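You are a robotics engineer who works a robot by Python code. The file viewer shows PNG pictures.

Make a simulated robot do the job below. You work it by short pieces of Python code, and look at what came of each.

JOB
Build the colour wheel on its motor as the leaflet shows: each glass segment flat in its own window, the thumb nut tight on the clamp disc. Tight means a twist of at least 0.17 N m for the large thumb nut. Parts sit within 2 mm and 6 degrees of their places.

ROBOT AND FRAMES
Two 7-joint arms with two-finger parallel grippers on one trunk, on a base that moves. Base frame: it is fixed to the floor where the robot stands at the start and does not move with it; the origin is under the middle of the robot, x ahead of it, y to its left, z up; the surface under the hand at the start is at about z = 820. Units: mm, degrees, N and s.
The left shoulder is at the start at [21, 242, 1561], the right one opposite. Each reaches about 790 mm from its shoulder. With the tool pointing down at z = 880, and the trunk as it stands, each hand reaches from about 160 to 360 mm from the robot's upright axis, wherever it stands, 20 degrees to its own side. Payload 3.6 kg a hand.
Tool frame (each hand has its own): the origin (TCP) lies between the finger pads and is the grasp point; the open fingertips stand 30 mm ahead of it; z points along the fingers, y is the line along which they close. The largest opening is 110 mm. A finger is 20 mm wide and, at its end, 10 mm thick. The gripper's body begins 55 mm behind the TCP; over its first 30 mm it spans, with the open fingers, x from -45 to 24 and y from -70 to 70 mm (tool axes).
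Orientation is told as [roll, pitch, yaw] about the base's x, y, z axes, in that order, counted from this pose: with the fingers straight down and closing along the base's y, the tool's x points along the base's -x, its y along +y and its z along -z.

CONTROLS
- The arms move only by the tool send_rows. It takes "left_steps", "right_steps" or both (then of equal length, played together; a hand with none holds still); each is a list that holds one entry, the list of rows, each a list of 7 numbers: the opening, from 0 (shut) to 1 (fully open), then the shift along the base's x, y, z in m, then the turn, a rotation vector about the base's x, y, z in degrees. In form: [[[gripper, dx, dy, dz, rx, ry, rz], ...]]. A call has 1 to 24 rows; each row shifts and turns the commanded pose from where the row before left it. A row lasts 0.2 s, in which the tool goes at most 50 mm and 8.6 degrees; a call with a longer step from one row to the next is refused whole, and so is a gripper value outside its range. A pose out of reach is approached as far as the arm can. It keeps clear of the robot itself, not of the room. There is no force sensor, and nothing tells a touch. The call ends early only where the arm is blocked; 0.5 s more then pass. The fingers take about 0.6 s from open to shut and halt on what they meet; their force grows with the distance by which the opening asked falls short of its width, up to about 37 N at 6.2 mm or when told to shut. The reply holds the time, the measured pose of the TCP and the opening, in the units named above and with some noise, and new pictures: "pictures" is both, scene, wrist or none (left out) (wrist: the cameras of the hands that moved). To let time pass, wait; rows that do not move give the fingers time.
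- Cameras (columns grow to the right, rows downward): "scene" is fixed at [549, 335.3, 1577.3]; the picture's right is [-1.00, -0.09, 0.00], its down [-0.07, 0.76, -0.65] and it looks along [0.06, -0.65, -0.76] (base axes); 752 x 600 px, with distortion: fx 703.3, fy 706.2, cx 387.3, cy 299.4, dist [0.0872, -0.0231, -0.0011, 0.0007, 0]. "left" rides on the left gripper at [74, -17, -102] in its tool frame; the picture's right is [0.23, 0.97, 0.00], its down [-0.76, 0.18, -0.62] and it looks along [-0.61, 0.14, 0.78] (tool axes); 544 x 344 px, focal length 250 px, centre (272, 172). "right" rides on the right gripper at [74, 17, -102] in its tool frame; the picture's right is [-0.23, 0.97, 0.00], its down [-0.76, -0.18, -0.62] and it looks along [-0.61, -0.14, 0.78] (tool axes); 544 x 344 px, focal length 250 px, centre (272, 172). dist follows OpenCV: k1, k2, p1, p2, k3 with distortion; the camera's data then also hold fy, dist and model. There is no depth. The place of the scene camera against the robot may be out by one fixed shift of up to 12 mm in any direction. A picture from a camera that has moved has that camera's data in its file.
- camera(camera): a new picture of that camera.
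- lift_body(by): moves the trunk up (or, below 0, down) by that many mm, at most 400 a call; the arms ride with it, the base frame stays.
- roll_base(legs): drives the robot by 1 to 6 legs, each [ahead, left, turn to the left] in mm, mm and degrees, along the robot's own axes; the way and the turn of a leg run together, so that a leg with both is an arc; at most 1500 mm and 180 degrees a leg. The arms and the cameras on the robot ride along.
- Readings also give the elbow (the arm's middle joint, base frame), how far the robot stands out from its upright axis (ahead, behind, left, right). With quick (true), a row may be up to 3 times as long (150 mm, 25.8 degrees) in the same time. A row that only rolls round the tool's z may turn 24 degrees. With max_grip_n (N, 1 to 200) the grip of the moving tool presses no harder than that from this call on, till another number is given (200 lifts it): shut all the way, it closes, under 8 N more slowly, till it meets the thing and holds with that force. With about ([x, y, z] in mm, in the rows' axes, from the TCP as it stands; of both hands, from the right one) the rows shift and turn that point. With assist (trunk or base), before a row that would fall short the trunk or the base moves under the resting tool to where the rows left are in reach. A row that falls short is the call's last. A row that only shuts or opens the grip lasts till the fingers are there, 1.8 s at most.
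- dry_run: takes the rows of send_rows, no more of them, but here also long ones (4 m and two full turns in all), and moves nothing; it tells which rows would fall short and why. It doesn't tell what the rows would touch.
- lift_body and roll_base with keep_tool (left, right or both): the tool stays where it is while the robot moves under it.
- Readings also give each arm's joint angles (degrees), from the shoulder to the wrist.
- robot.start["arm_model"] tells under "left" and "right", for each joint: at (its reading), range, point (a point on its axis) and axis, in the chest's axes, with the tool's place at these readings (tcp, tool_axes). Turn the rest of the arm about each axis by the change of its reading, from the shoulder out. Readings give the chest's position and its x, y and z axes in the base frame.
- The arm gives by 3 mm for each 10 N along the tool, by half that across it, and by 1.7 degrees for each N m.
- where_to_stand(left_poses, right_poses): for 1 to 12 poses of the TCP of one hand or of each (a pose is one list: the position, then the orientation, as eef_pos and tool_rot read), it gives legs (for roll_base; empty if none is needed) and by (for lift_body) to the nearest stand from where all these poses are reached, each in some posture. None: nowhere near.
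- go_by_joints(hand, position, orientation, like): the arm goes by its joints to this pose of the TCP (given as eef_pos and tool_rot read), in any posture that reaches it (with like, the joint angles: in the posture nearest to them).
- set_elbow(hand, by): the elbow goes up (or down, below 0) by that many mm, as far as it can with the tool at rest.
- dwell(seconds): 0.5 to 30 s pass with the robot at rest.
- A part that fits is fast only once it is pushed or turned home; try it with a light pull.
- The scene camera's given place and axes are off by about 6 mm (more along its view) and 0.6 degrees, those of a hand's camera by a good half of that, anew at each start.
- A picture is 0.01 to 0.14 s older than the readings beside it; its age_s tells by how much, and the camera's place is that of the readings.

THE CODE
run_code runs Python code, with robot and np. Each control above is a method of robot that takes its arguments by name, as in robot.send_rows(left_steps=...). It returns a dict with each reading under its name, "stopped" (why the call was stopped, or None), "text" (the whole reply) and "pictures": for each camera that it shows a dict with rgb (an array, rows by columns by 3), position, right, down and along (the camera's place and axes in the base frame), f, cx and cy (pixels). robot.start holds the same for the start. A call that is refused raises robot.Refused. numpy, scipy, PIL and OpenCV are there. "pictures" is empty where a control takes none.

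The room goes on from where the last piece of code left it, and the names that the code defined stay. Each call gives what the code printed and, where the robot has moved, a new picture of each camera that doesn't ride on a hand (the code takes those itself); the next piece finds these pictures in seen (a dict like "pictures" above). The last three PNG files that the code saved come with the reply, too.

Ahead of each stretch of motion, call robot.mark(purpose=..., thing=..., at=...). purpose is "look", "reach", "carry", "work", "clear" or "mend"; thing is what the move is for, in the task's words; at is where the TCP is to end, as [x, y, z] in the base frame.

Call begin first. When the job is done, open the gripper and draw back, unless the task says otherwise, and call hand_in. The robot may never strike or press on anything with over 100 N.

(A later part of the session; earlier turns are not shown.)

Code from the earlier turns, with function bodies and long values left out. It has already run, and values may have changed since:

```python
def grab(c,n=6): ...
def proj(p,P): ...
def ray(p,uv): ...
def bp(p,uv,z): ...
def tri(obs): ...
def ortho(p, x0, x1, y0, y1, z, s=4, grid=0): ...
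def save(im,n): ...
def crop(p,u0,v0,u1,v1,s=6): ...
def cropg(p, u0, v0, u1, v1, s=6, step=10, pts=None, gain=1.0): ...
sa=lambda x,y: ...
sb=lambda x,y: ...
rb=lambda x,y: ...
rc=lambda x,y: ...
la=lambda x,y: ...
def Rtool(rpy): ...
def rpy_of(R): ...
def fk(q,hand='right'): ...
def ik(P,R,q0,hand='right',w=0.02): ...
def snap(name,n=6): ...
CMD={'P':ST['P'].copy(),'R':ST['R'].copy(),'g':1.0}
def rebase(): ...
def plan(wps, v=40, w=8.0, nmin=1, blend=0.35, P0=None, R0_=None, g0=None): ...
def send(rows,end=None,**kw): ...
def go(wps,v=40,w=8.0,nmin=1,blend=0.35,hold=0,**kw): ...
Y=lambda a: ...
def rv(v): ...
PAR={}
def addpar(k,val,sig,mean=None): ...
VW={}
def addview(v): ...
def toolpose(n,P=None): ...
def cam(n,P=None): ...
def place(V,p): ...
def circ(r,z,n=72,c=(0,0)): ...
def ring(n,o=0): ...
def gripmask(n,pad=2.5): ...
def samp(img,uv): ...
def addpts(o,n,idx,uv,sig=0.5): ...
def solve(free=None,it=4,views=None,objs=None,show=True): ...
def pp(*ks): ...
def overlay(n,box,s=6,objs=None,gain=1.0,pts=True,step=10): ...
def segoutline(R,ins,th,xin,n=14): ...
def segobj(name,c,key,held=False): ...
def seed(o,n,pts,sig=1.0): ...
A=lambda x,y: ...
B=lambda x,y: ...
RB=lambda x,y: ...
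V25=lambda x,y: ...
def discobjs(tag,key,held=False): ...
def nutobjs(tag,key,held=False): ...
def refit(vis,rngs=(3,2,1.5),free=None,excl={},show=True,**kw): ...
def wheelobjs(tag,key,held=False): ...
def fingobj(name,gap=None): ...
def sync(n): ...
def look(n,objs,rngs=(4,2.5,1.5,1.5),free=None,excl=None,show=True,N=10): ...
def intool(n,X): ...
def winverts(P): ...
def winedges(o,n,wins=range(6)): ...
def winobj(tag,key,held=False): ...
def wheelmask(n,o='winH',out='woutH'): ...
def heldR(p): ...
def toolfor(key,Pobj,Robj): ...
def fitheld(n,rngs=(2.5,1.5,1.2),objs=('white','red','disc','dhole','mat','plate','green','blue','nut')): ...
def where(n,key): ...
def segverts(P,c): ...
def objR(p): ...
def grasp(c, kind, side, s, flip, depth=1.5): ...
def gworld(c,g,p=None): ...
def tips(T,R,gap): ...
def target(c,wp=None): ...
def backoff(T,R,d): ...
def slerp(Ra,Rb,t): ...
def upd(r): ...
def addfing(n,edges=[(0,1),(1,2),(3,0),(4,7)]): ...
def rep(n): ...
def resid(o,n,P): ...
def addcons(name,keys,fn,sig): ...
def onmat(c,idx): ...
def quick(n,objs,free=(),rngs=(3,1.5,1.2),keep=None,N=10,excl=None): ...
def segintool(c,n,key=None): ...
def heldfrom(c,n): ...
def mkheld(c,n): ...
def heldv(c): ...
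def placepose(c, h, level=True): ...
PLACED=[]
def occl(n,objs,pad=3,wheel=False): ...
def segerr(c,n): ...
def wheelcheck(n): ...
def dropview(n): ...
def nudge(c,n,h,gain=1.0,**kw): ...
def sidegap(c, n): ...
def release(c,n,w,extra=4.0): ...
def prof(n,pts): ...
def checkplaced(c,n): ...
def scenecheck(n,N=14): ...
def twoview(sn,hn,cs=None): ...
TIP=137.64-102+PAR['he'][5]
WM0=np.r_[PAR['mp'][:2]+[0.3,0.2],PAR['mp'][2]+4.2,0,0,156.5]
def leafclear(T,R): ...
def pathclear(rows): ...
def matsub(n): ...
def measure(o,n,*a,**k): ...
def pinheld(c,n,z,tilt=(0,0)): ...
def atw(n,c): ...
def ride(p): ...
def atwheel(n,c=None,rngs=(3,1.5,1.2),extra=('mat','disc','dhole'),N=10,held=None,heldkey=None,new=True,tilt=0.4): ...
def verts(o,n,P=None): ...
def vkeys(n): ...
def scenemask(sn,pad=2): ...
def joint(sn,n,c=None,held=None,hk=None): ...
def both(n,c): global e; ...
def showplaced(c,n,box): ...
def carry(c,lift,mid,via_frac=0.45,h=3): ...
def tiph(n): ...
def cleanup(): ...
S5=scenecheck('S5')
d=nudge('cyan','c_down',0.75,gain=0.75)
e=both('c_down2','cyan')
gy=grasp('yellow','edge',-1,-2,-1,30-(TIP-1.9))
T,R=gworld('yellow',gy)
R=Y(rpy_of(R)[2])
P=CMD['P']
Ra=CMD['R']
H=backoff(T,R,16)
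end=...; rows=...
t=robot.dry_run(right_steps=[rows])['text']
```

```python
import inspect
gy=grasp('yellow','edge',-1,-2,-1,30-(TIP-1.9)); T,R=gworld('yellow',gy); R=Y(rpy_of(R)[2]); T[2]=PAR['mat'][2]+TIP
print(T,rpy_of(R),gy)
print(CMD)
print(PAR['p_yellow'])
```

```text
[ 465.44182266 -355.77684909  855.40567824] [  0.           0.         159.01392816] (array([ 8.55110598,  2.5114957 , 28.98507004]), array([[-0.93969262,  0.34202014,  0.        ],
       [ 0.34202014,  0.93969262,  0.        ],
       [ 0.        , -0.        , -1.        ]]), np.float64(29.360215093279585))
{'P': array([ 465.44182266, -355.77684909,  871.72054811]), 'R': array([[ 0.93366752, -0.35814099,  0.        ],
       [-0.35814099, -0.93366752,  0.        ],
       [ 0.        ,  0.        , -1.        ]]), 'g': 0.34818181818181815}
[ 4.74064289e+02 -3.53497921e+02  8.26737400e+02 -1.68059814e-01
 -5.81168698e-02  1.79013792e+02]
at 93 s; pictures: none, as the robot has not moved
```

```python
sync('y_hi')
robot.mark(purpose='reach',thing='yellow glass segment',at=[float(x) for x in T])
r=go([(backoff(T,R,5),R,None,7),(backoff(T,R,-0.1),R,None,3)],hold=1)
quick('y_at',['yellow','mat','disc','dhole'])
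print(segintool('yellow','y_at'))
save(overlay('y_at',(150,40,400,260),4,objs=['yellow'],gain=1.3,pts=False),'a.png')
```

```text
sync y_hi true-cmd [ 0.82 -0.55 -1.54] [-0.1   0.12  0.07]
t 94.6 P [ 464.1 -356.   857.5] rpy [1.000e-01 0.000e+00 1.591e+02] gap 38.1 q [  25.5   91.   -81.5  111.    70.7  -41.8 -112.8] stopped None
  err [-1.34 -0.22  2.19] [-0.09  0.04  0.09] rows 6
y_at {'yellow': (106, 0.17), 'mat@y_at': (259, 0.06), 'disc': (162, 0.11), 'dhole': (16, 0.36)}
v_y_at [ 0.01  0.03  0.05  0.87  1.06 -1.02] +- [0.04 0.04 0.03 0.05 0.04 0.06]
  true-cmd [-0.87  1.31  1.12] in tool [-1.28 -0.92 -1.13] [-0.13  0.06  0.08]
[[-11.33 -13.78  29.72]
 [ -0.68  15.59  29.7 ]
 [ 27.26  -7.79  29.64]
 [ 25.11 -13.73  29.64]]
at 95 s; pictures: scene, a.png
```

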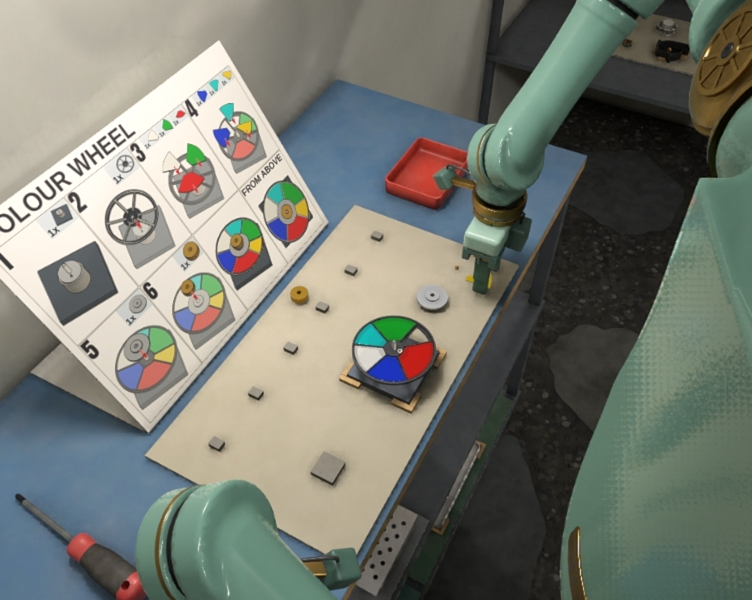

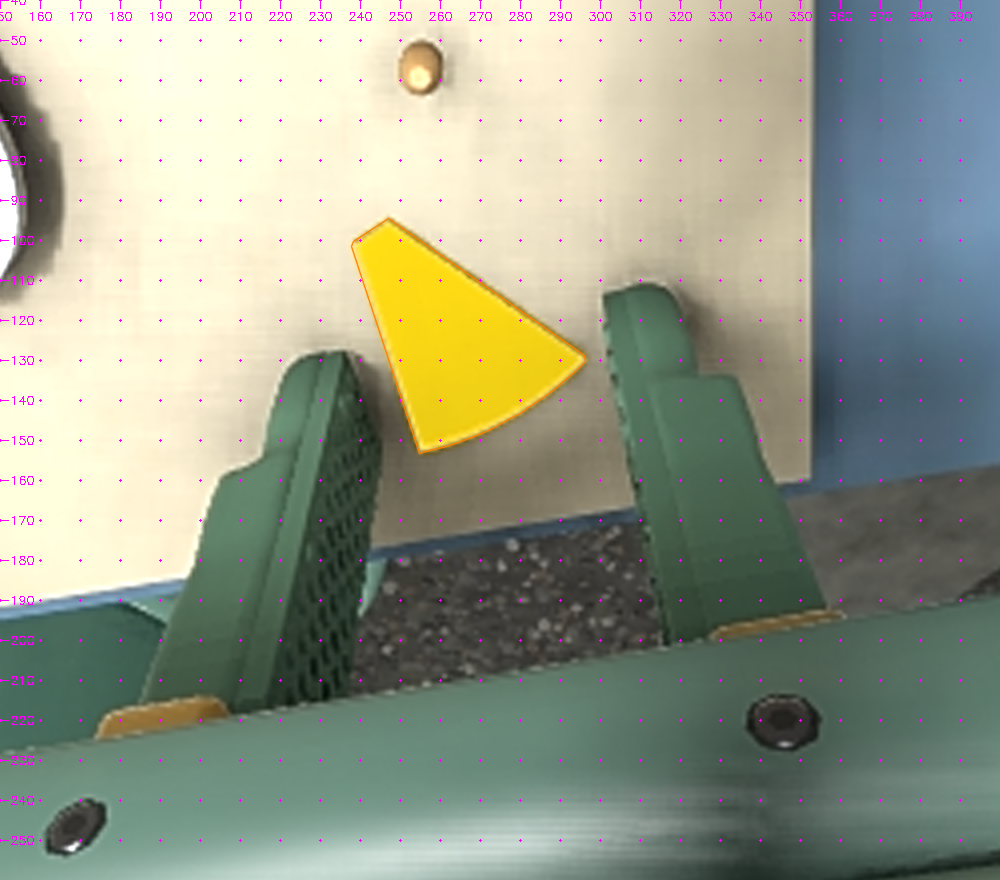

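```python
Tt,Rt_=toolpose('y_at')
d=(T-Tt); d[:2]*=0.7; d[2]=-1.1
print(d)
r=go([(CMD['P']+d,None,None,3)],hold=1)
quick('y_at2',['yellow','mat','disc','dhole'])
print(segintool('yellow','y_at2'))
```

```text
[ 0.60629022 -0.92032626 -1.1       ]
t 95.4 P [ 466.6 -358.5  856. ] rpy [1.000e-01 0.000e+00 1.591e+02] gap 38.1 q [  25.5   90.8  -81.4  110.4   71.2  -41.7 -113.5] stopped None
  err [ 0.55 -1.8   1.79] [-0.09  0.04  0.09] rows 3
y_at2 {'yellow': (105, 0.16), 'mat@y_at2': (256, 0.06), 'disc': (161, 0.11), 'dhole': (16, 0.41)}
v_y_at2 [-0.02  0.02  0.01  0.07  0.81 -0.26] +- [0.04 0.04 0.03 0.05 0.04 0.06]
  true-cmd [-0.6   0.65  1.16] in tool [-0.8  -0.39 -1.16] [-0.08  0.04  0.04]
[[-12.71 -14.92  28.67]
 [ -2.05  14.45  28.62]
 [ 25.88  -8.95  28.59]
 [ 23.72 -14.89  28.59]]
at 95 s; pictures: scene
```

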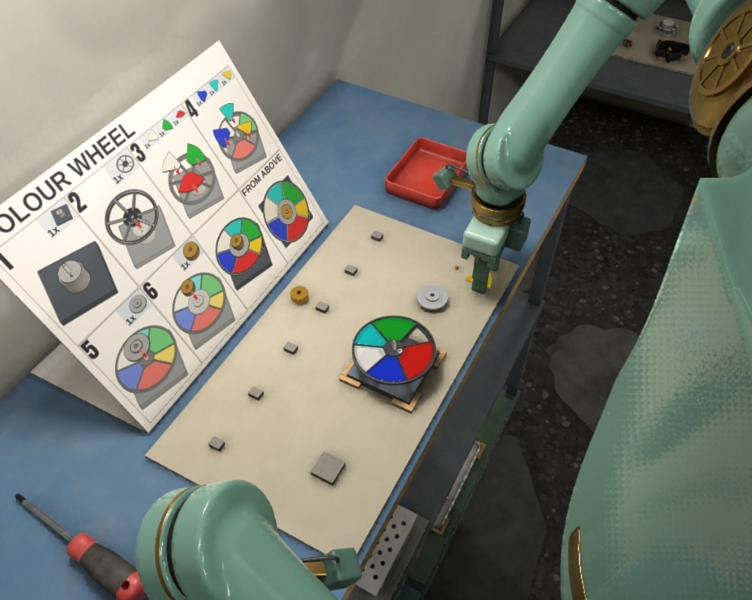

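```python
r=send([[0.18,0,0,0,0,0,0]]*5,(CMD['P'],CMD['R'],0.18))
mkheld('yellow','y_at2')
quick('y_grip',['yellowH','mat','disc','dhole'],free=['h_yellow'])
S=segintool('yellow','y_grip'); print(S); print(heldv('yellow'))
save(overlay('y_grip',(190,60,360,200),6,objs=['yellowH'],gain=1.3,pts=False),'a.png')
```

```text
t 97.4 P [ 466.3 -359.   856. ] rpy [  0.    0.  159.2] gap 28.9 q [  25.4   90.9  -81.5  110.3   71.3  -41.4 -113.9] stopped None
  err [ 0.25 -2.3   1.79] [0.   0.   0.19] rows 5
y_grip {'yellowH': (75, 0.02), 'mat@y_grip': (258, 0.04), 'disc': (161, 0.12), 'dhole': (16, 0.3)}
v_y_grip [-0.02  0.03  0.02  0.08  0.78 -0.18] +- [0.04 0.05 0.04 0.05 0.05 0.06]
h_yellow [ -7.03  -5.15 -28.21  -0.1    0.08  20.09] +- [0.27 0.12 0.62 0.97 0.74 0.47]
  true-cmd [-0.84  0.16  1.2 ] in tool [-0.84  0.15 -1.2 ] [0.02 0.02 0.15]
[[-12.63 -15.43  28.74]
 [ -2.02  13.96  28.64]
 [ 25.95  -9.39  28.63]
 [ 23.8  -15.33  28.65]]
[[-12.85 -14.51  28.22]
 [ -2.11  14.83  28.25]
 [ 25.76  -8.63  28.17]
 [ 23.58 -14.57  28.17]]
at 97 s; pictures: scene, a.png
```

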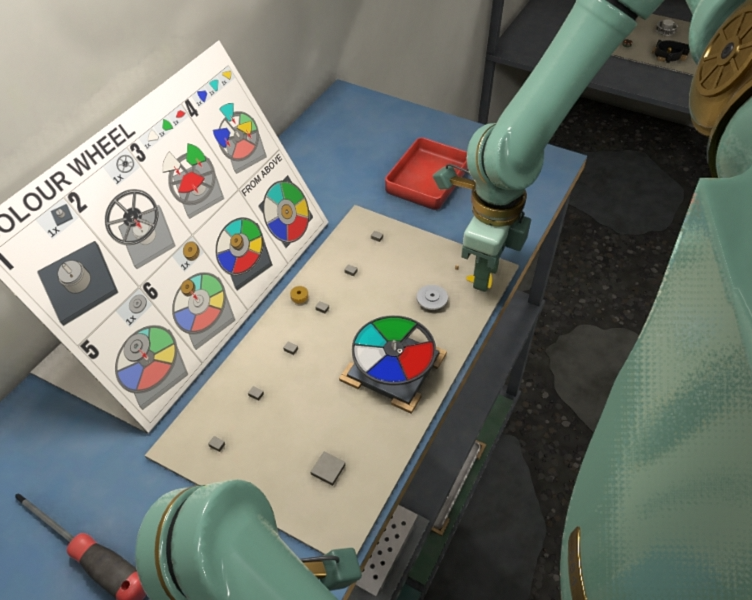

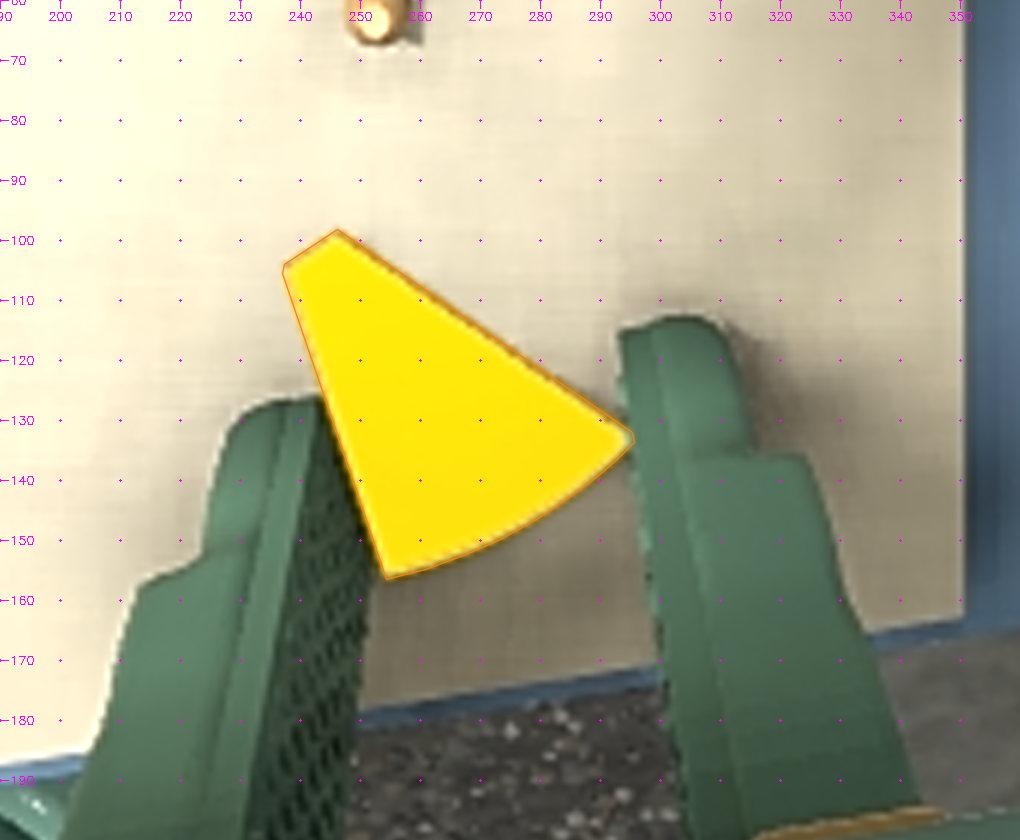

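```python
pinheld('yellow','y_grip',-S[:,2].mean())
print(heldv('yellow'))
sync('y_grip')
Tp,Rp=placepose('yellow',3); print(Tp,rpy_of(Rp))
mid=[(CMD['P'][0]*0.7+Tp[0]*0.3),(CMD['P'][1]*0.7+Tp[1]*0.3),921]
rows,end,t=carry('yellow',22,mid)
P=CMD['P'].copy()
for w in rows:
    P=P+np.array(w[1:4])*1000; print(P.round(1),round(np.hypot(*(P[:2]-PAR['mp'][:2])),1))
```

```text
h_yellow [-6.770e+00 -5.250e+00 -2.870e+01 -2.000e-02  8.000e-02  2.004e+01] +- [0.14 0.07 0.24 0.38 0.35 0.3 ]
bh_yellow [0.39 0.  ] +- [0.07 0.3 ]
[[-13.1  -14.63  28.72]
 [ -2.39  14.72  28.72]
 [ 25.5   -8.71  28.67]
 [ 23.33 -14.66  28.68]]
  sync y_grip true-cmd [-0.84  0.16  1.2 ] [0.02 0.02 0.15]
[ 554.45025067 -215.88139357  899.95508772] [   0.            0.         -161.84116654]
[ 554.45025067 -215.88139357  899.95508772] [   0.            0.         -161.84116654]
leaflet 196.0 tip z [830, 841, 857, 876, 890, 892, 893, 894, 892, 883, 877, 872, 870]
13 every row is in reach
[ 465.2 -356.5  860.4] 205.1
[ 465.2 -356.5  871.3] 205.1
[ 470.9 -347.6  886.6] 194.5
[ 482.8 -328.8  906. ] 172.4
[ 495.8 -308.3  920.3] 148.1
[ 511.5 -283.7  922.2] 119.0
[ 527.7 -258.   923.3] 88.8
[ 543.5 -233.1  924.3] 59.6
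[ 554.  -216.6  921.8] 40.6
[ 554.5 -215.9  913. ] 39.7
[ 554.5 -215.9  906.6] 39.7
[ 554.5 -215.9  902. ] 39.7
[ 554.5 -215.9  900. ] 39.7
at 97 s; pictures: scene
```

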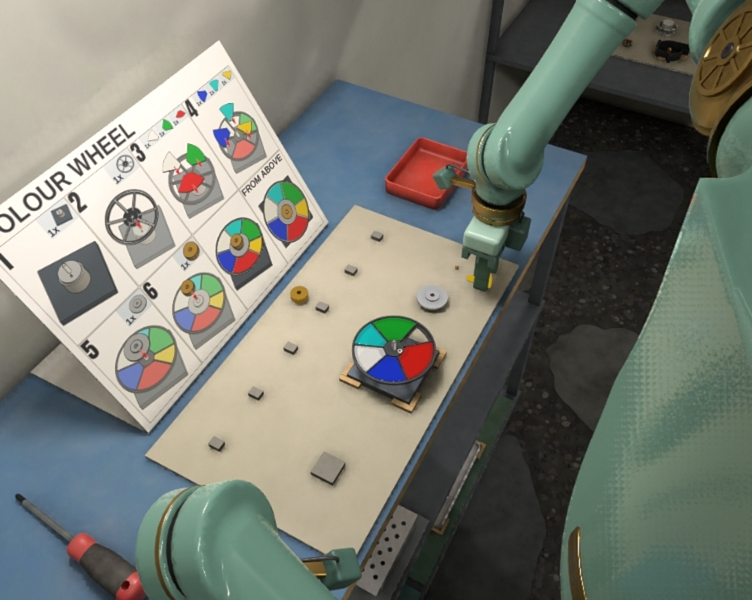

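```python
robot.mark(purpose='carry',thing='yellow glass segment',at=[float(x) for x in placepose('yellow',0)[0]])
r=send(rows,end)
e=both('y_p1','yellow'); print(e,tiph('y_p1'))
save(overlay('y_p1',(170,30,370,200),5,objs=['yellowH','winM'],gain=1.3,pts=False),'a.png')
```

```text
t 100.5 P [ 553.8 -216.   900.6] rpy [-1.000e-01  0.000e+00 -1.622e+02] gap 28.9 q [  38.8   74.5  -75.3  122.1   78.2  -78.1 -122.9] stopped None
  err [-0.65 -0.12  0.64] [ 0.1   0.03 -0.36] rows 13
Sy_p1 {'yellowH': (15, 0.03), 'whiteM': (22, 0.1), 'greenM': (34, 0.18), 'redM': (42, 0.04), 'blueM': (47, 0.09), 'cyanM': (46, 0.12), 'woutM': (77, 0.21)}
h_yellow [-6.860e+00 -5.150e+00 -2.862e+01 -1.000e-02  9.000e-02  2.000e+01] +- [0.08 0.05 0.13 0.15 0.14 0.13]
bh_yellow [0.27 0.22] +- [0.06 0.07]
  wheel moved [ 0.11  0.04 -0.27 -0.21  0.32 -0.29]
  corners off (window frame: out, ccw, up) [[-0.02, -0.79, 4.6], [0.23, -0.79, 4.58], [0.13, -0.51, 4.87], [0.08, -0.51, 4.87]]
  tips above wheel [2.4 2.4 2.3 2.3 2.5 2.5 2.4 2.4]
  encroach {'ccw': -0.52, 'cw': 0.75, 'out': 0.22, 'hub': -0.11}
0.7459582540173607 2.253572631399534
at 100 s; pictures: scene, a.png
```

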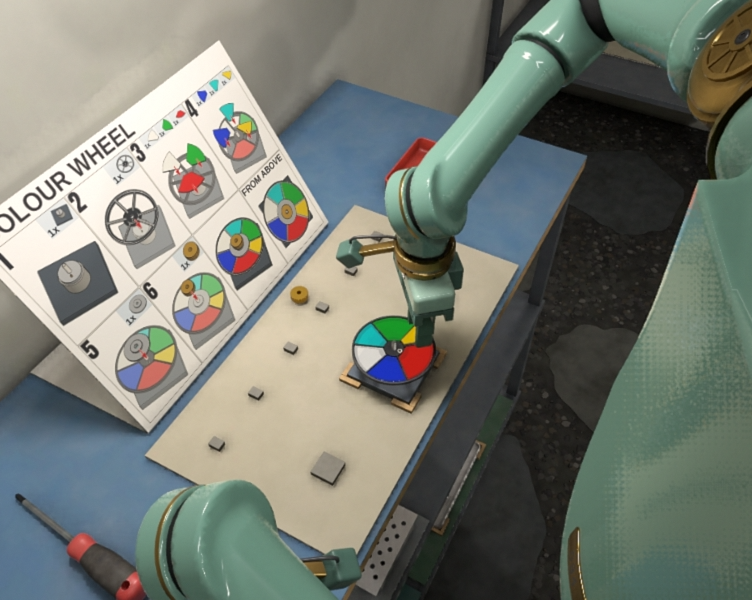

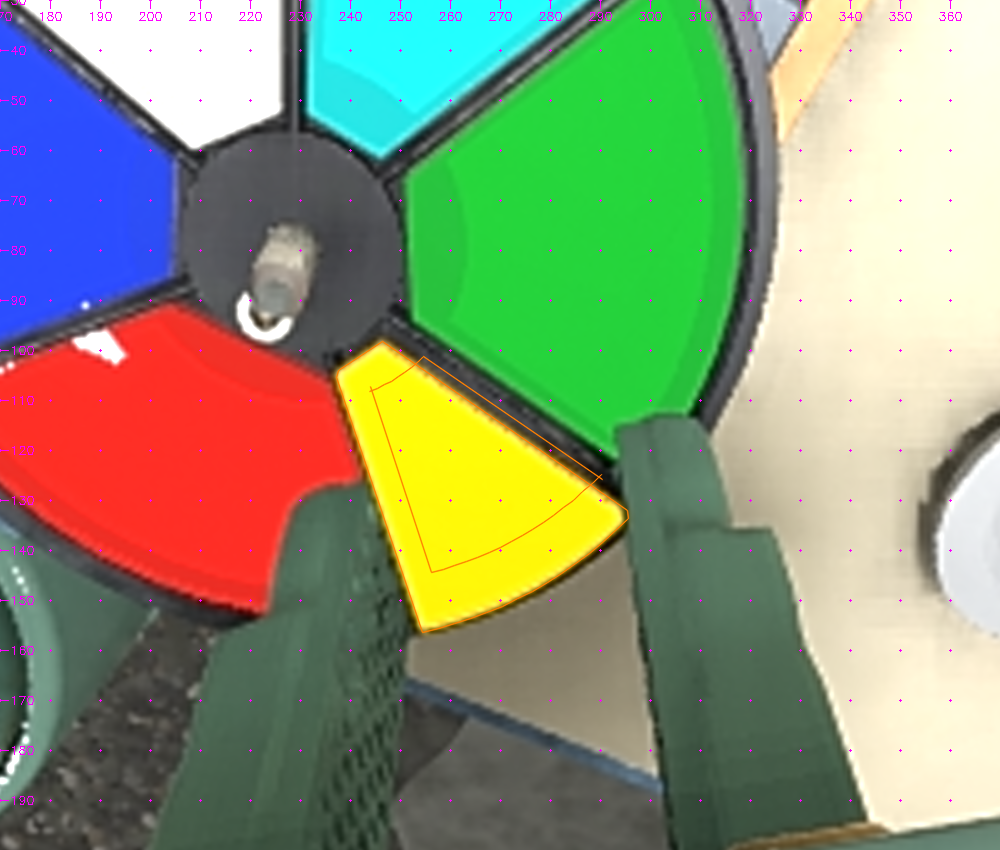

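```python
d=nudge('yellow','y_p1',0.7,gain=0.7)
r=go([(CMD['P']+d,None,None,2)],hold=1)
e=both('y_p2','yellow'); print(e,tiph('y_p2'))
```

```text
shift [ 0.33 -0.34 -1.55]
t 101.6 P [ 555.1 -216.4  898.2] rpy [   0.     0.  -162.2] gap 28.9 q [  38.7   74.2  -75.3  121.7   78.   -78.  -123. ] stopped None
  err [ 0.32 -0.18 -0.2 ] [ 0.    0.   -0.36] rows 3
Sy_p2 {'yellowH': (16, 0.06), 'whiteM': (23, 0.12), 'greenM': (33, 0.2), 'redM': (43, 0.05), 'blueM': (47, 0.11), 'cyanM': (46, 0.11), 'woutM': (77, 0.14)}
h_yellow [-6.920e+00 -5.200e+00 -2.848e+01 -2.000e-02  1.100e-01  2.000e+01] +- [0.08 0.05 0.13 0.15 0.14 0.13]
bh_yellow [0.16 0.09] +- [0.06 0.07]
  wheel moved [-0.05  0.02 -0.32 -0.29  0.38 -0.3 ]
  corners off (window frame: out, ccw, up) [[-0.3, 0.34, 3.23], [-0.04, 0.34, 3.23], [-0.14, 0.62, 3.57], [-0.19, 0.62, 3.57]]
  tips above wheel [0.9 0.9 0.8 0.8 1.  1.1 0.9 0.9]
  encroach {'ccw': 0.63, 'cw': -0.22, 'out': 0.07, 'hub': 0.17}
0.6280644807320241 0.7533354168380727
at 102 s; pictures: scene
```

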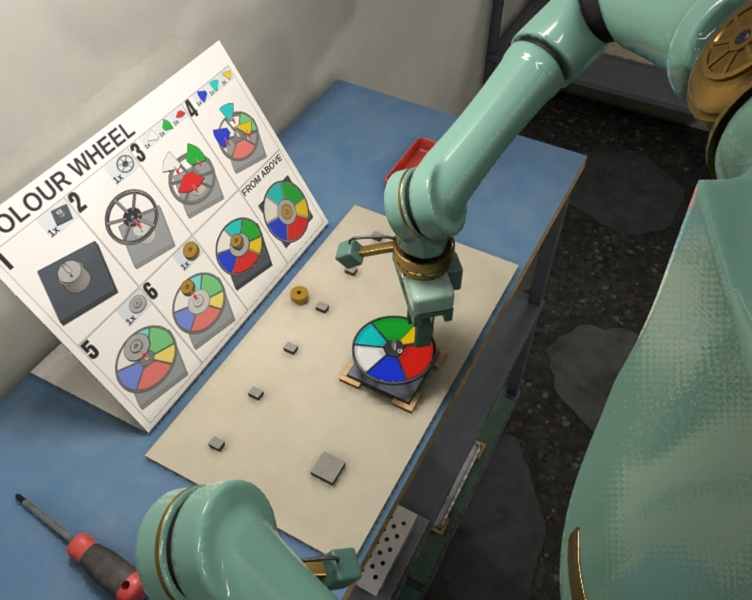

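```python
robot.mark(purpose='clear',thing='yellow glass segment',at=[float(x) for x in CMD['P']])
release('yellow','y_rel',29.4,4)
showplaced('yellow','y_rel',(215,75,320,170))
```

```text
t 102.3 P [ 555.4 -216.6  897.7] rpy [ 0.000e+00  1.000e-01 -1.617e+02] gap 34.0 q [  38.7   74.1  -75.4  121.5   78.   -78.  -123.6] stopped None
  err [ 0.62 -0.38 -0.7 ] [ 0.03 -0.09  0.14] rows 3
y_rel {'woutM': (141, 0.08), 'whiteM': (100, 0.05), 'greenM': (133, 0.07), 'redM': (89, 0.11), 'blueM': (146, 0.04), 'cyanM': (103, 0.08), 'yellowM': (100, 0.11), 'plate': (8, 0.62), 'mat@y_rel': (159, 0.06), 'disc': (87, 0.19), 'dhole': (16, 0.1)}
v_y_rel [-0.03 -0.    0.12  0.13  0.23 -0.14] +- [0.03 0.05 0.03 0.1  0.08 0.13]
  wheel moved [-0.35 -0.13 -0.7  -0.03  0.18 -0.3 ] {'white': [-0.46, 0.17, 0.03], 'green': [-0.53, -0.26, 0.46], 'red': [-0.54, 0.07, 0.13], 'blue': [-0.04, -0.15, 0.09], 'cyan': [-0.13, -0.06, -0.68], 'yellow': [-0.71, -0.14, 0.37]}
  true-cmd [ 0.07  0.59 -1.46] [-0.01  0.08  0.12]
at 102 s; pictures: scene, a.png
```

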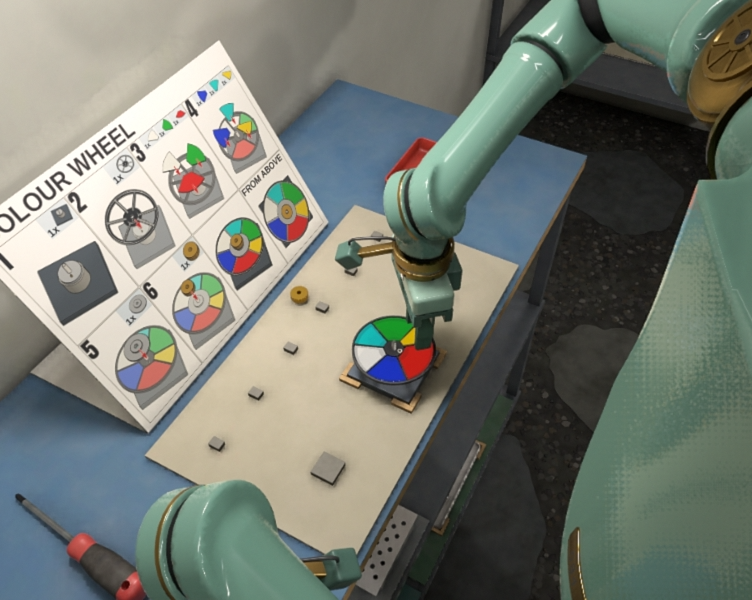

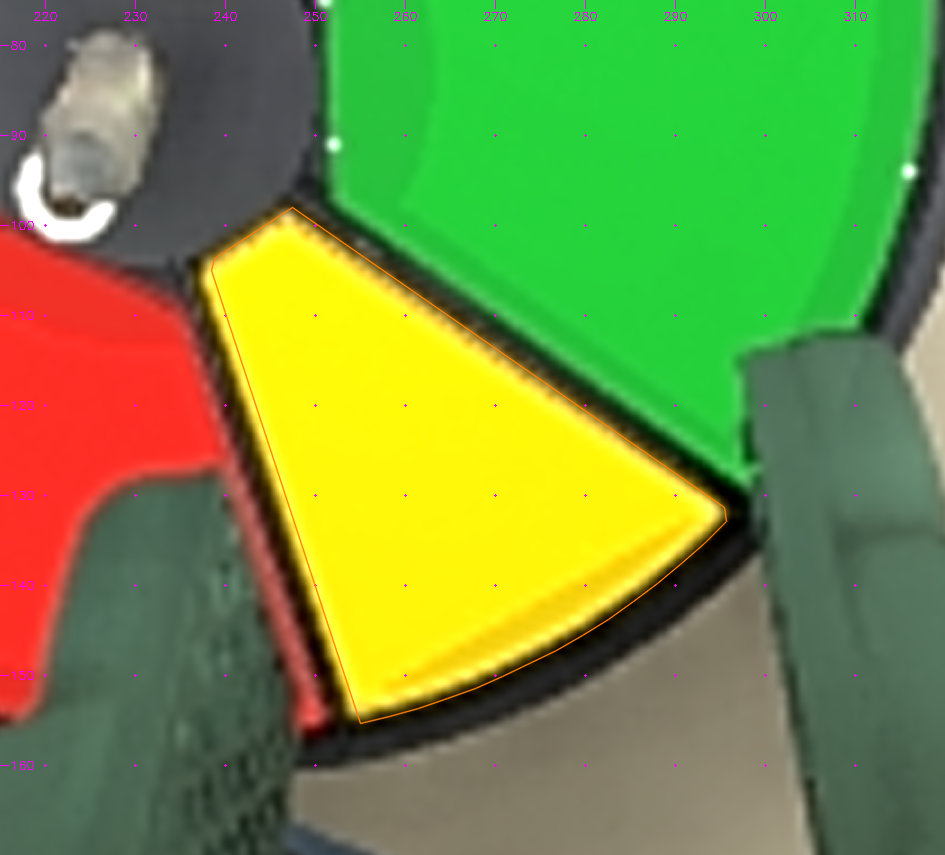

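```python
pp('dp','dg','np','ng')
print(VW['y_rel'].keys())
save(cropg('y_rel',340,80,470,190,8,10),'a.png')
save(cropg('y_at2',40,20,180,150,7,10),'b.png')
s=scenecheck('S7')
save(cropg('S7',340,300,460,400,8,20),'c.png')
```

```text
dp [ 539.87 -306.25  838.71    0.      0.      0.  ] +- [0.05 0.14 0.17 0.   0.   0.  ]
dg [21.81  3.45  2.    9.5   2.99] +- [0.03 0.06 1.   1.   0.03]
np [ 726.96 -294.27  837.29    0.      0.      0.  ] +- [0.06 0.1  0.12 0.   0.   0.  ]
ng [12.2   8.83  3.13] +- [0.03 0.07 0.02]
dict_keys(['position', 'right', 'down', 'along', 'f', 'cx', 'cy', 'age_s', 'rgb', 'f32', 'name', 'T', 'Rt', 'gap', 'Rn', 'Tn'])
Traceback (most recent call last):
  File "code89", line 3, in <module>
    save(cropg('y_rel',340,80,470,190,8,10),'a.png')
         ~~~~~^^^^^^^^^^^^^^^^^^^^^^^^^^^^^
  File "code4", line 4, in cropg
    a=p['f32'] if 'f32' in p else p['rgb'].astype(np.float32)
                                  ~^^^^^^^
TypeError: string indices must be integers, not 'str'
at 102 s; pictures: none, as the robot has not moved
```

```python
save(cropg(VW['y_rel'],340,80,470,190,8,10),'a.png')
save(cropg(VW['y_at2'],40,20,180,150,7,10),'b.png')
s=scenecheck('S7')
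save(cropg(VW['S7'],340,270,460,400,8,20),'c.png')
```

```text
at 102 s; pictures: a.png, b.png, c.png
```

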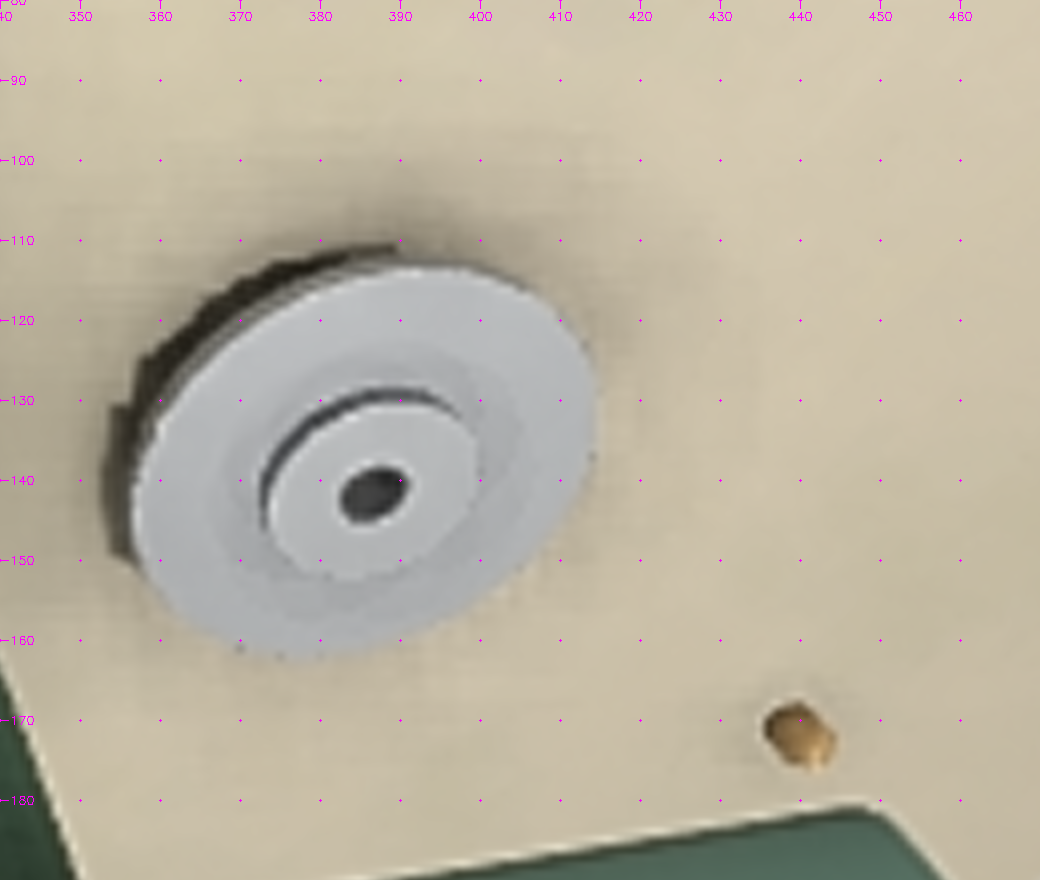

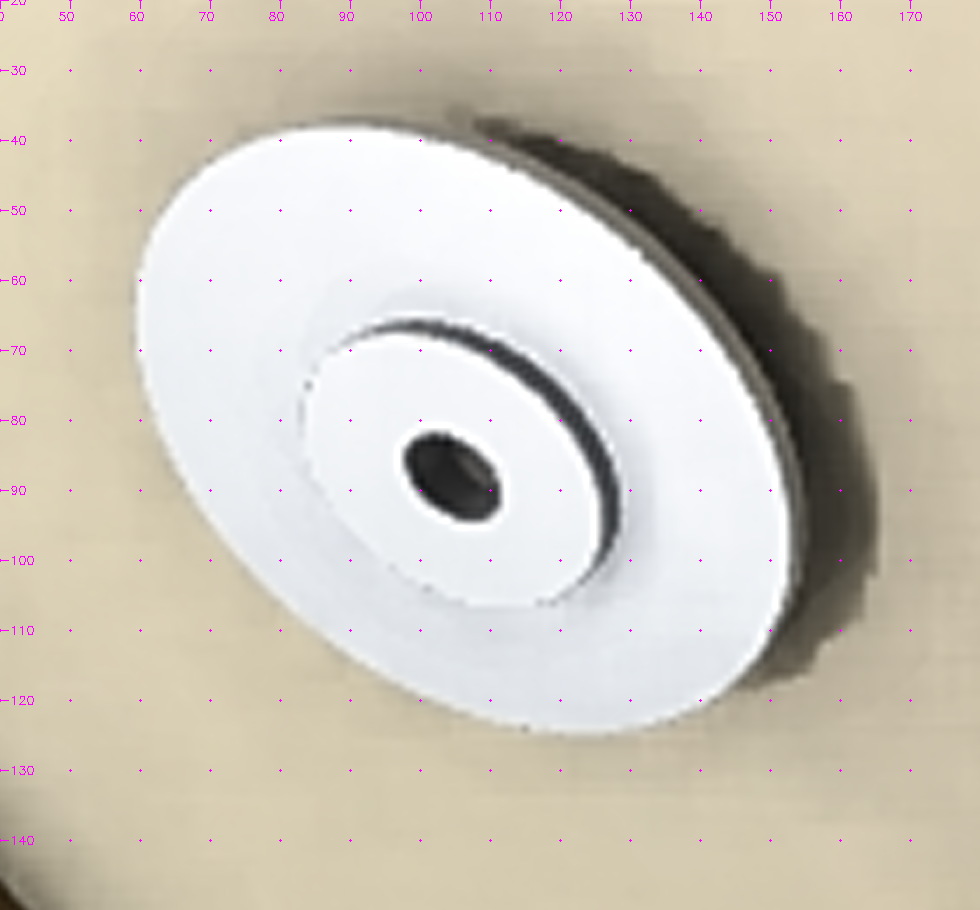

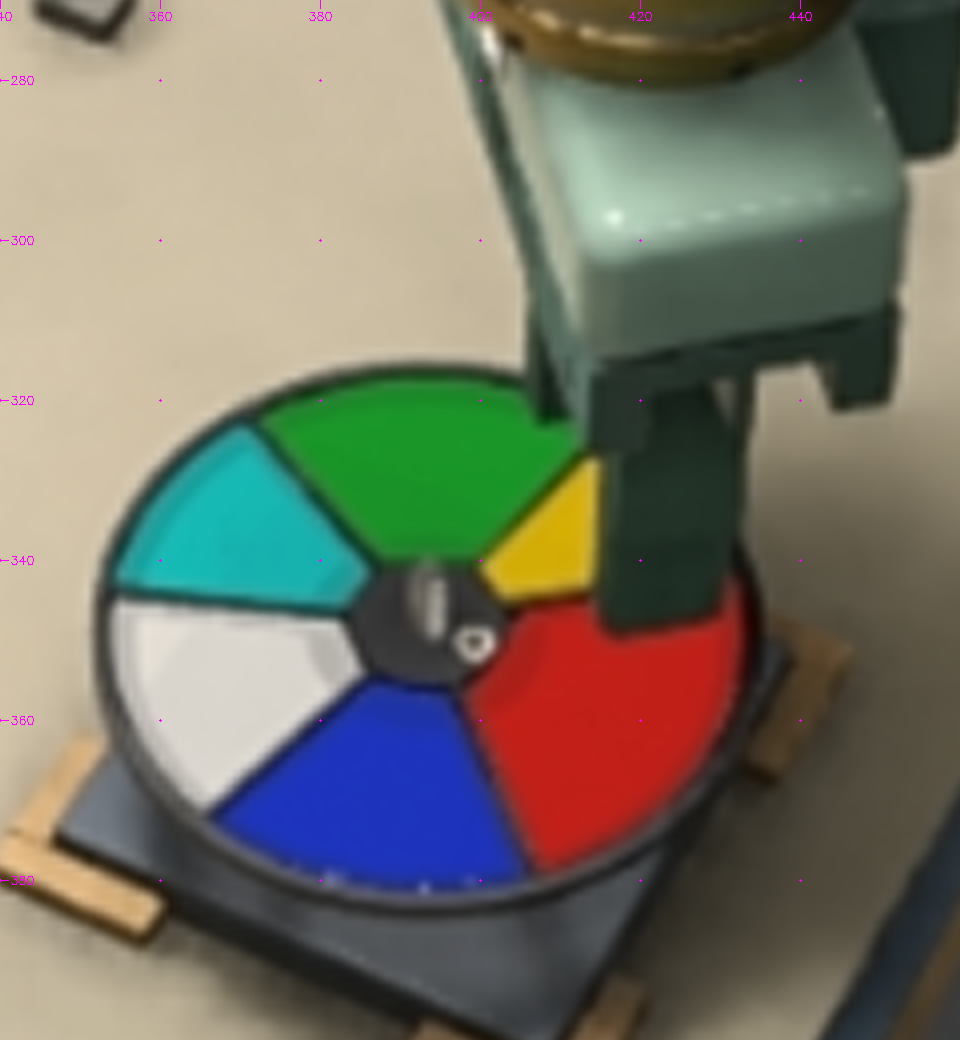

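```python
from scipy.ndimage import map_coordinates
def radprof(n,P0,z,rs,dang):
    c=cam(n); a0=np.arctan2(*(c['position'][:2]-P0[:2])[::-1])
    out=[]
    for da in dang:
        a=a0+np.radians(da)
        pts=np.stack([P0[0]+rs*np.cos(a),P0[1]+rs*np.sin(a),np.full(len(rs),z)],1)
        uv=proj(c,pts)-0.5
        out.append(map_coordinates(c['f32'].mean(2),[uv[:,1],uv[:,0]],order=1))
    d=c['position']-np.r_[P0[:2],z]
    return np.mean(out,0),d
for n in ['y_at2','y_grip','y_rel','y_hi']:
    rs=np.arange(7,14,0.25)
    p,d=radprof(n,PAR['dp'],PAR['dp'][2],rs,np.linspace(-20,20,21))
    print(n,d.round(1),'tan',(np.hypot(*d[:2])-10)/d[2],(np.hypot(*d[:2])-22)/(d[2]+3.4)); print(dict(zip(rs,p.round().astype(int).tolist())).__repr__().replace('np.float64',''))
    rs=np.arange(19.5,26,0.25)
    p,d=radprof(n,PAR['dp'],PAR['dp'][2]-3.45,rs,np.linspace(-20,20,21)); print(dict(zip(rs,p.round().astype(int).tolist())).__repr__().replace('np.float64',''))
```

```text
y_at2 [ -9.  -93.5 123.4] tan 0.6803417065310144 0.5674879835470265
{(7.0): 247, (7.25): 247, (7.5): 247, (7.75): 248, (8.0): 248, (8.25): 248, (8.5): 248, (8.75): 249, (9.0): 251, (9.25): 253, (9.5): 251, (9.75): 236, (10.0): 199, (10.25): 147, (10.5): 102, (10.75): 77, (11.0): 69, (11.25): 70, (11.5): 83, (11.75): 116, (12.0): 166, (12.25): 208, (12.5): 225, (12.75): 226, (13.0): 224, (13.25): 224, (13.5): 226, (13.75): 229}
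{(19.5): 251, (19.75): 251, (20.0): 251, (20.25): 251, (20.5): 252, (20.75): 253, (21.0): 254, (21.25): 252, (21.5): 236, (21.75): 198, (22.0): 150, (22.25): 116, (22.5): 105, (22.75): 107, (23.0): 109, (23.25): 100, (23.5): 77, (23.75): 53, (24.0): 39, (24.25): 36, (24.5): 39, (24.75): 41, (25.0): 43, (25.25): 45, (25.5): 47, (25.75): 49}
y_grip [ -9.2 -94.1 123.4] tan 0.6849359300897656 0.571943892644709
{(7.0): 246, (7.25): 247, (7.5): 247, (7.75): 247, (8.0): 247, (8.25): 247, (8.5): 248, (8.75): 248, (9.0): 250, (9.25): 252, (9.5): 250, (9.75): 236, (10.0): 201, (10.25): 152, (10.5): 106, (10.75): 79, (11.0): 69, (11.25): 68, (11.5): 79, (11.75): 109, (12.0): 156, (12.25): 199, (12.5): 220, (12.75): 222, (13.0): 221, (13.25): 220, (13.5): 222, (13.75): 225}
{(19.5): 250, (19.75): 250, (20.0): 250, (20.25): 251, (20.5): 251, (20.75): 252, (21.0): 253, (21.25): 252, (21.5): 238, (21.75): 203, (22.0): 153, (22.25): 116, (22.5): 102, (22.75): 103, (23.0): 105, (23.25): 98, (23.5): 79, (23.75): 55, (24.0): 39, (24.25): 36, (24.5): 38, (24.75): 40, (25.0): 42, (25.25): 45, (25.5): 47, (25.75): 49}
y_rel [ 93.5  97.9 164.9] tan 0.7607032902623463 0.6740181854425219
{(7.0): 188, (7.25): 188, (7.5): 190, (7.75): 191, (8.0): 193, (8.25): 195, (8.5): 195, (8.75): 192, (9.0): 181, (9.25): 162, (9.5): 138, (9.75): 115, (10.0): 96, (10.25): 86, (10.5): 83, (10.75): 90, (11.0): 103, (11.25): 122, (11.5): 142, (11.75): 159, (12.0): 169, (12.25): 175, (12.5): 176, (12.75): 176, (13.0): 175, (13.25): 175, (13.5): 175, (13.75): 175}
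{(19.5): 193, (19.75): 194, (20.0): 195, (20.25): 195, (20.5): 189, (20.75): 179, (21.0): 162, (21.25): 143, (21.5): 128, (21.75): 118, (22.0): 114, (22.25): 111, (22.5): 105, (22.75): 94, (23.0): 78, (23.25): 63, (23.5): 51, (23.75): 44, (24.0): 40, (24.25): 41, (24.5): 44, (24.75): 50, (25.0): 56, (25.25): 65, (25.5): 76, (25.75): 91}
y_hi [ -8.  -93.7 138.2] tan 0.6085678823932784 0.50918910843178
{(7.0): 251, (7.25): 251, (7.5): 251, (7.75): 251, (8.0): 251, (8.25): 252, (8.5): 252, (8.75): 252, (9.0): 253, (9.25): 254, (9.5): 252, (9.75): 241, (10.0): 210, (10.25): 159, (10.5): 108, (10.75): 76, (11.0): 66, (11.25): 75, (11.5): 103, (11.75): 149, (12.0): 196, (12.25): 226, (12.5): 237, (12.75): 236, (13.0): 234, (13.25): 234, (13.5): 236, (13.75): 238}
{(19.5): 253, (19.75): 253, (20.0): 253, (20.25): 253, (20.5): 253, (20.75): 254, (21.0): 254, (21.25): 253, (21.5): 242, (21.75): 209, (22.0): 160, (22.25): 120, (22.5): 103, (22.75): 102, (23.0): 101, (23.25): 89, (23.5): 69, (23.75): 51, (24.0): 43, (24.25): 41, (24.5): 43, (24.75): 45, (25.0): 47, (25.25): 50, (25.5): 54, (25.75): 60}
at 102 s; pictures: none, as the robot has not moved
```

```python
cleanup(); sync('y_rel')
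Rd=Y(198.2)
Td=np.array([PAR['dp'][0],PAR['dp'][1],PAR['dp'][2]-3.0+TIP+0.4])
robot.mark(purpose='reach',thing='clamp disc',at=[float(x) for x in Td])
P=CMD['P'].copy()
rows,end=plan([(P+[0,0,15],Rd,None,9),(np.r_[P[:2]*0.2+Td[:2]*0.8,908],Rd,None),(Td+[0,0,18],Rd,None,20),(Td+[0,0,3],Rd,None,7)],v=28)
pathclear(rows); t=robot.dry_run(right_steps=[rows])['text']; print(t)
Pp=P.copy()
for w in rows:
    Pp=Pp+np.array(w[1:4])*1000; print(Pp.round(1),round(np.hypot(*(Pp[:2]-PAR['mp'][:2])),1))
if 'every row' in t:
    r=send(rows,end)
    quick('d_hi',['mat','disc','dhole','plate'])
    save(overlay('d_hi',(170,30,370,200),5,objs=['disc','dhole'],gain=1.0,pts=False),'a.png')
    s=scenecheck('S8'); save(cropg(VW['S8'],340,300,460,400,8,20),'c.png')
```

```text
sync y_rel true-cmd [ 0.07  0.59 -1.46] [-0.01  0.08  0.12]
leaflet 163.0 tip z [871, 880, 881, 879, 875, 860, 850, 843, 840]
every row is in reach
[ 554.9 -215.6  901.3] 39.3
[ 554.6 -217.1  909.7] 40.5
[ 551.2 -237.9  910.7] 58.6
[ 546.7 -265.2  909.2] 84.6
[ 542.8 -288.7  904.8] 107.6
[ 540.6 -301.9  890.4] 120.7
[ 539.9 -306.2  880.4] 125.0
[ 539.9 -306.2  873.4] 125.0
[ 539.9 -306.2  870. ] 125.0
t 104.7 P [ 539.  -305.8  871.8] rpy [-1.000e-01  1.000e-01 -1.617e+02] gap 34.0 q [  33.7   82.5  -76.   111.4   78.7  -60.5 -144.6] stopped None
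  err [-0.87  0.45  1.8 ] [ 0.13 -0.06  0.1 ] rows 9
d_hi {'mat@d_hi': (180, 0.13), 'disc': (73, 0.31), 'dhole': (16, 0.27), 'plate': (58, 0.41)}
v_d_hi [-0.22  0.11 -0.04 -0.27  0.66  0.61] +- [0.03 0.05 0.04 0.06 0.06 0.06]
  true-cmd [-1.72  0.11  1.16] in tool [-1.6  -0.64 -1.15] [-0.12  0.12 -0.  ]
at 105 s; pictures: scene, a.png, c.png
```

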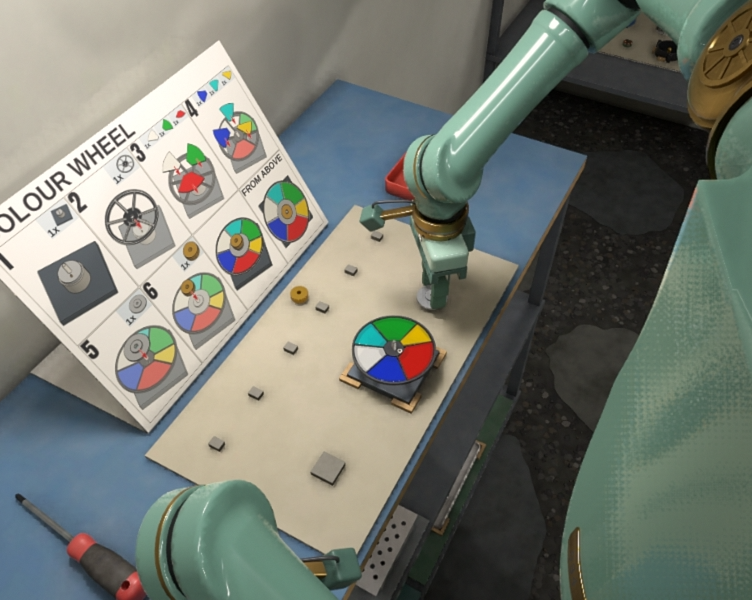

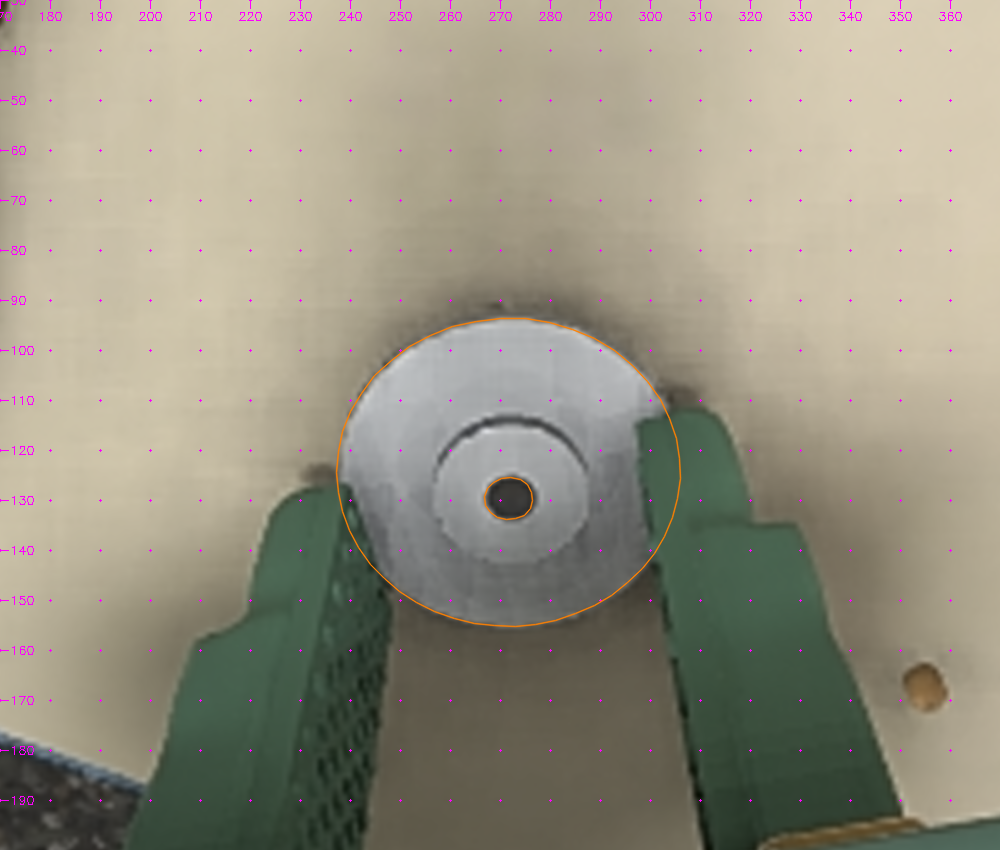

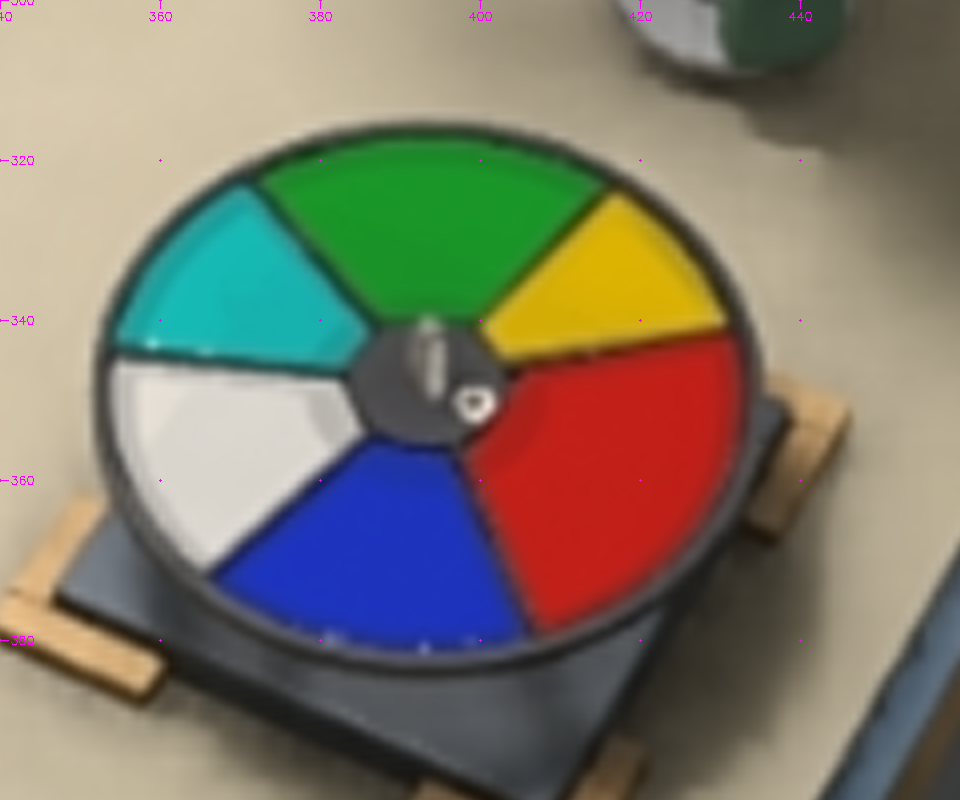

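```python
def intool(n,Pw):
    T,R=toolpose(n); return ((np.array(Pw)[:3]-T)@R).round(2)
print(intool('d_hi',PAR['dp']))
sync('d_hi')
d=Td-CMD['P']; print(d)
tgt=CMD['P']+d*[0.9,0.9,1]
r=go([(tgt,Rd,None,3)],hold=1)
quick('d_at',['mat','disc','dhole','plate'])
print(intool('d_at',PAR['dp']))
save(overlay('d_at',(210,70,340,180),8,objs=['disc','dhole'],gain=1.0,pts=False),'a.png')
```

```text
[ 1.68  0.6  32.44]
  sync d_hi true-cmd [-1.72  0.11  1.16] [-0.12  0.12 -0.  ]
[ 1.71509827 -0.10810207 -4.15530902]
t 105.6 P [ 540.9 -308.4  868.8] rpy [ 1.000e-01  0.000e+00 -1.618e+02] gap 34.0 q [  33.7   81.7  -76.   110.2   78.8  -60.3 -145.2] stopped None
  err [ 1.2  -2.16  1.8 ] [-0.09 -0.03  0.  ] rows 4
d_at {'mat@d_at': (177, 0.11), 'disc': (68, 0.25), 'dhole': (16, 0.25), 'plate': (59, 0.54)}
v_d_at [-0.1   0.16 -0.09  0.22  0.2  -0.69] +- [0.03 0.05 0.04 0.06 0.06 0.05]
  true-cmd [ 1.04 -0.95  0.51] in tool [ 0.7   1.22 -0.51] [-0.05  0.12 -0.12]
[-0.47 -1.17 28.79]
at 106 s; pictures: scene, a.png
```

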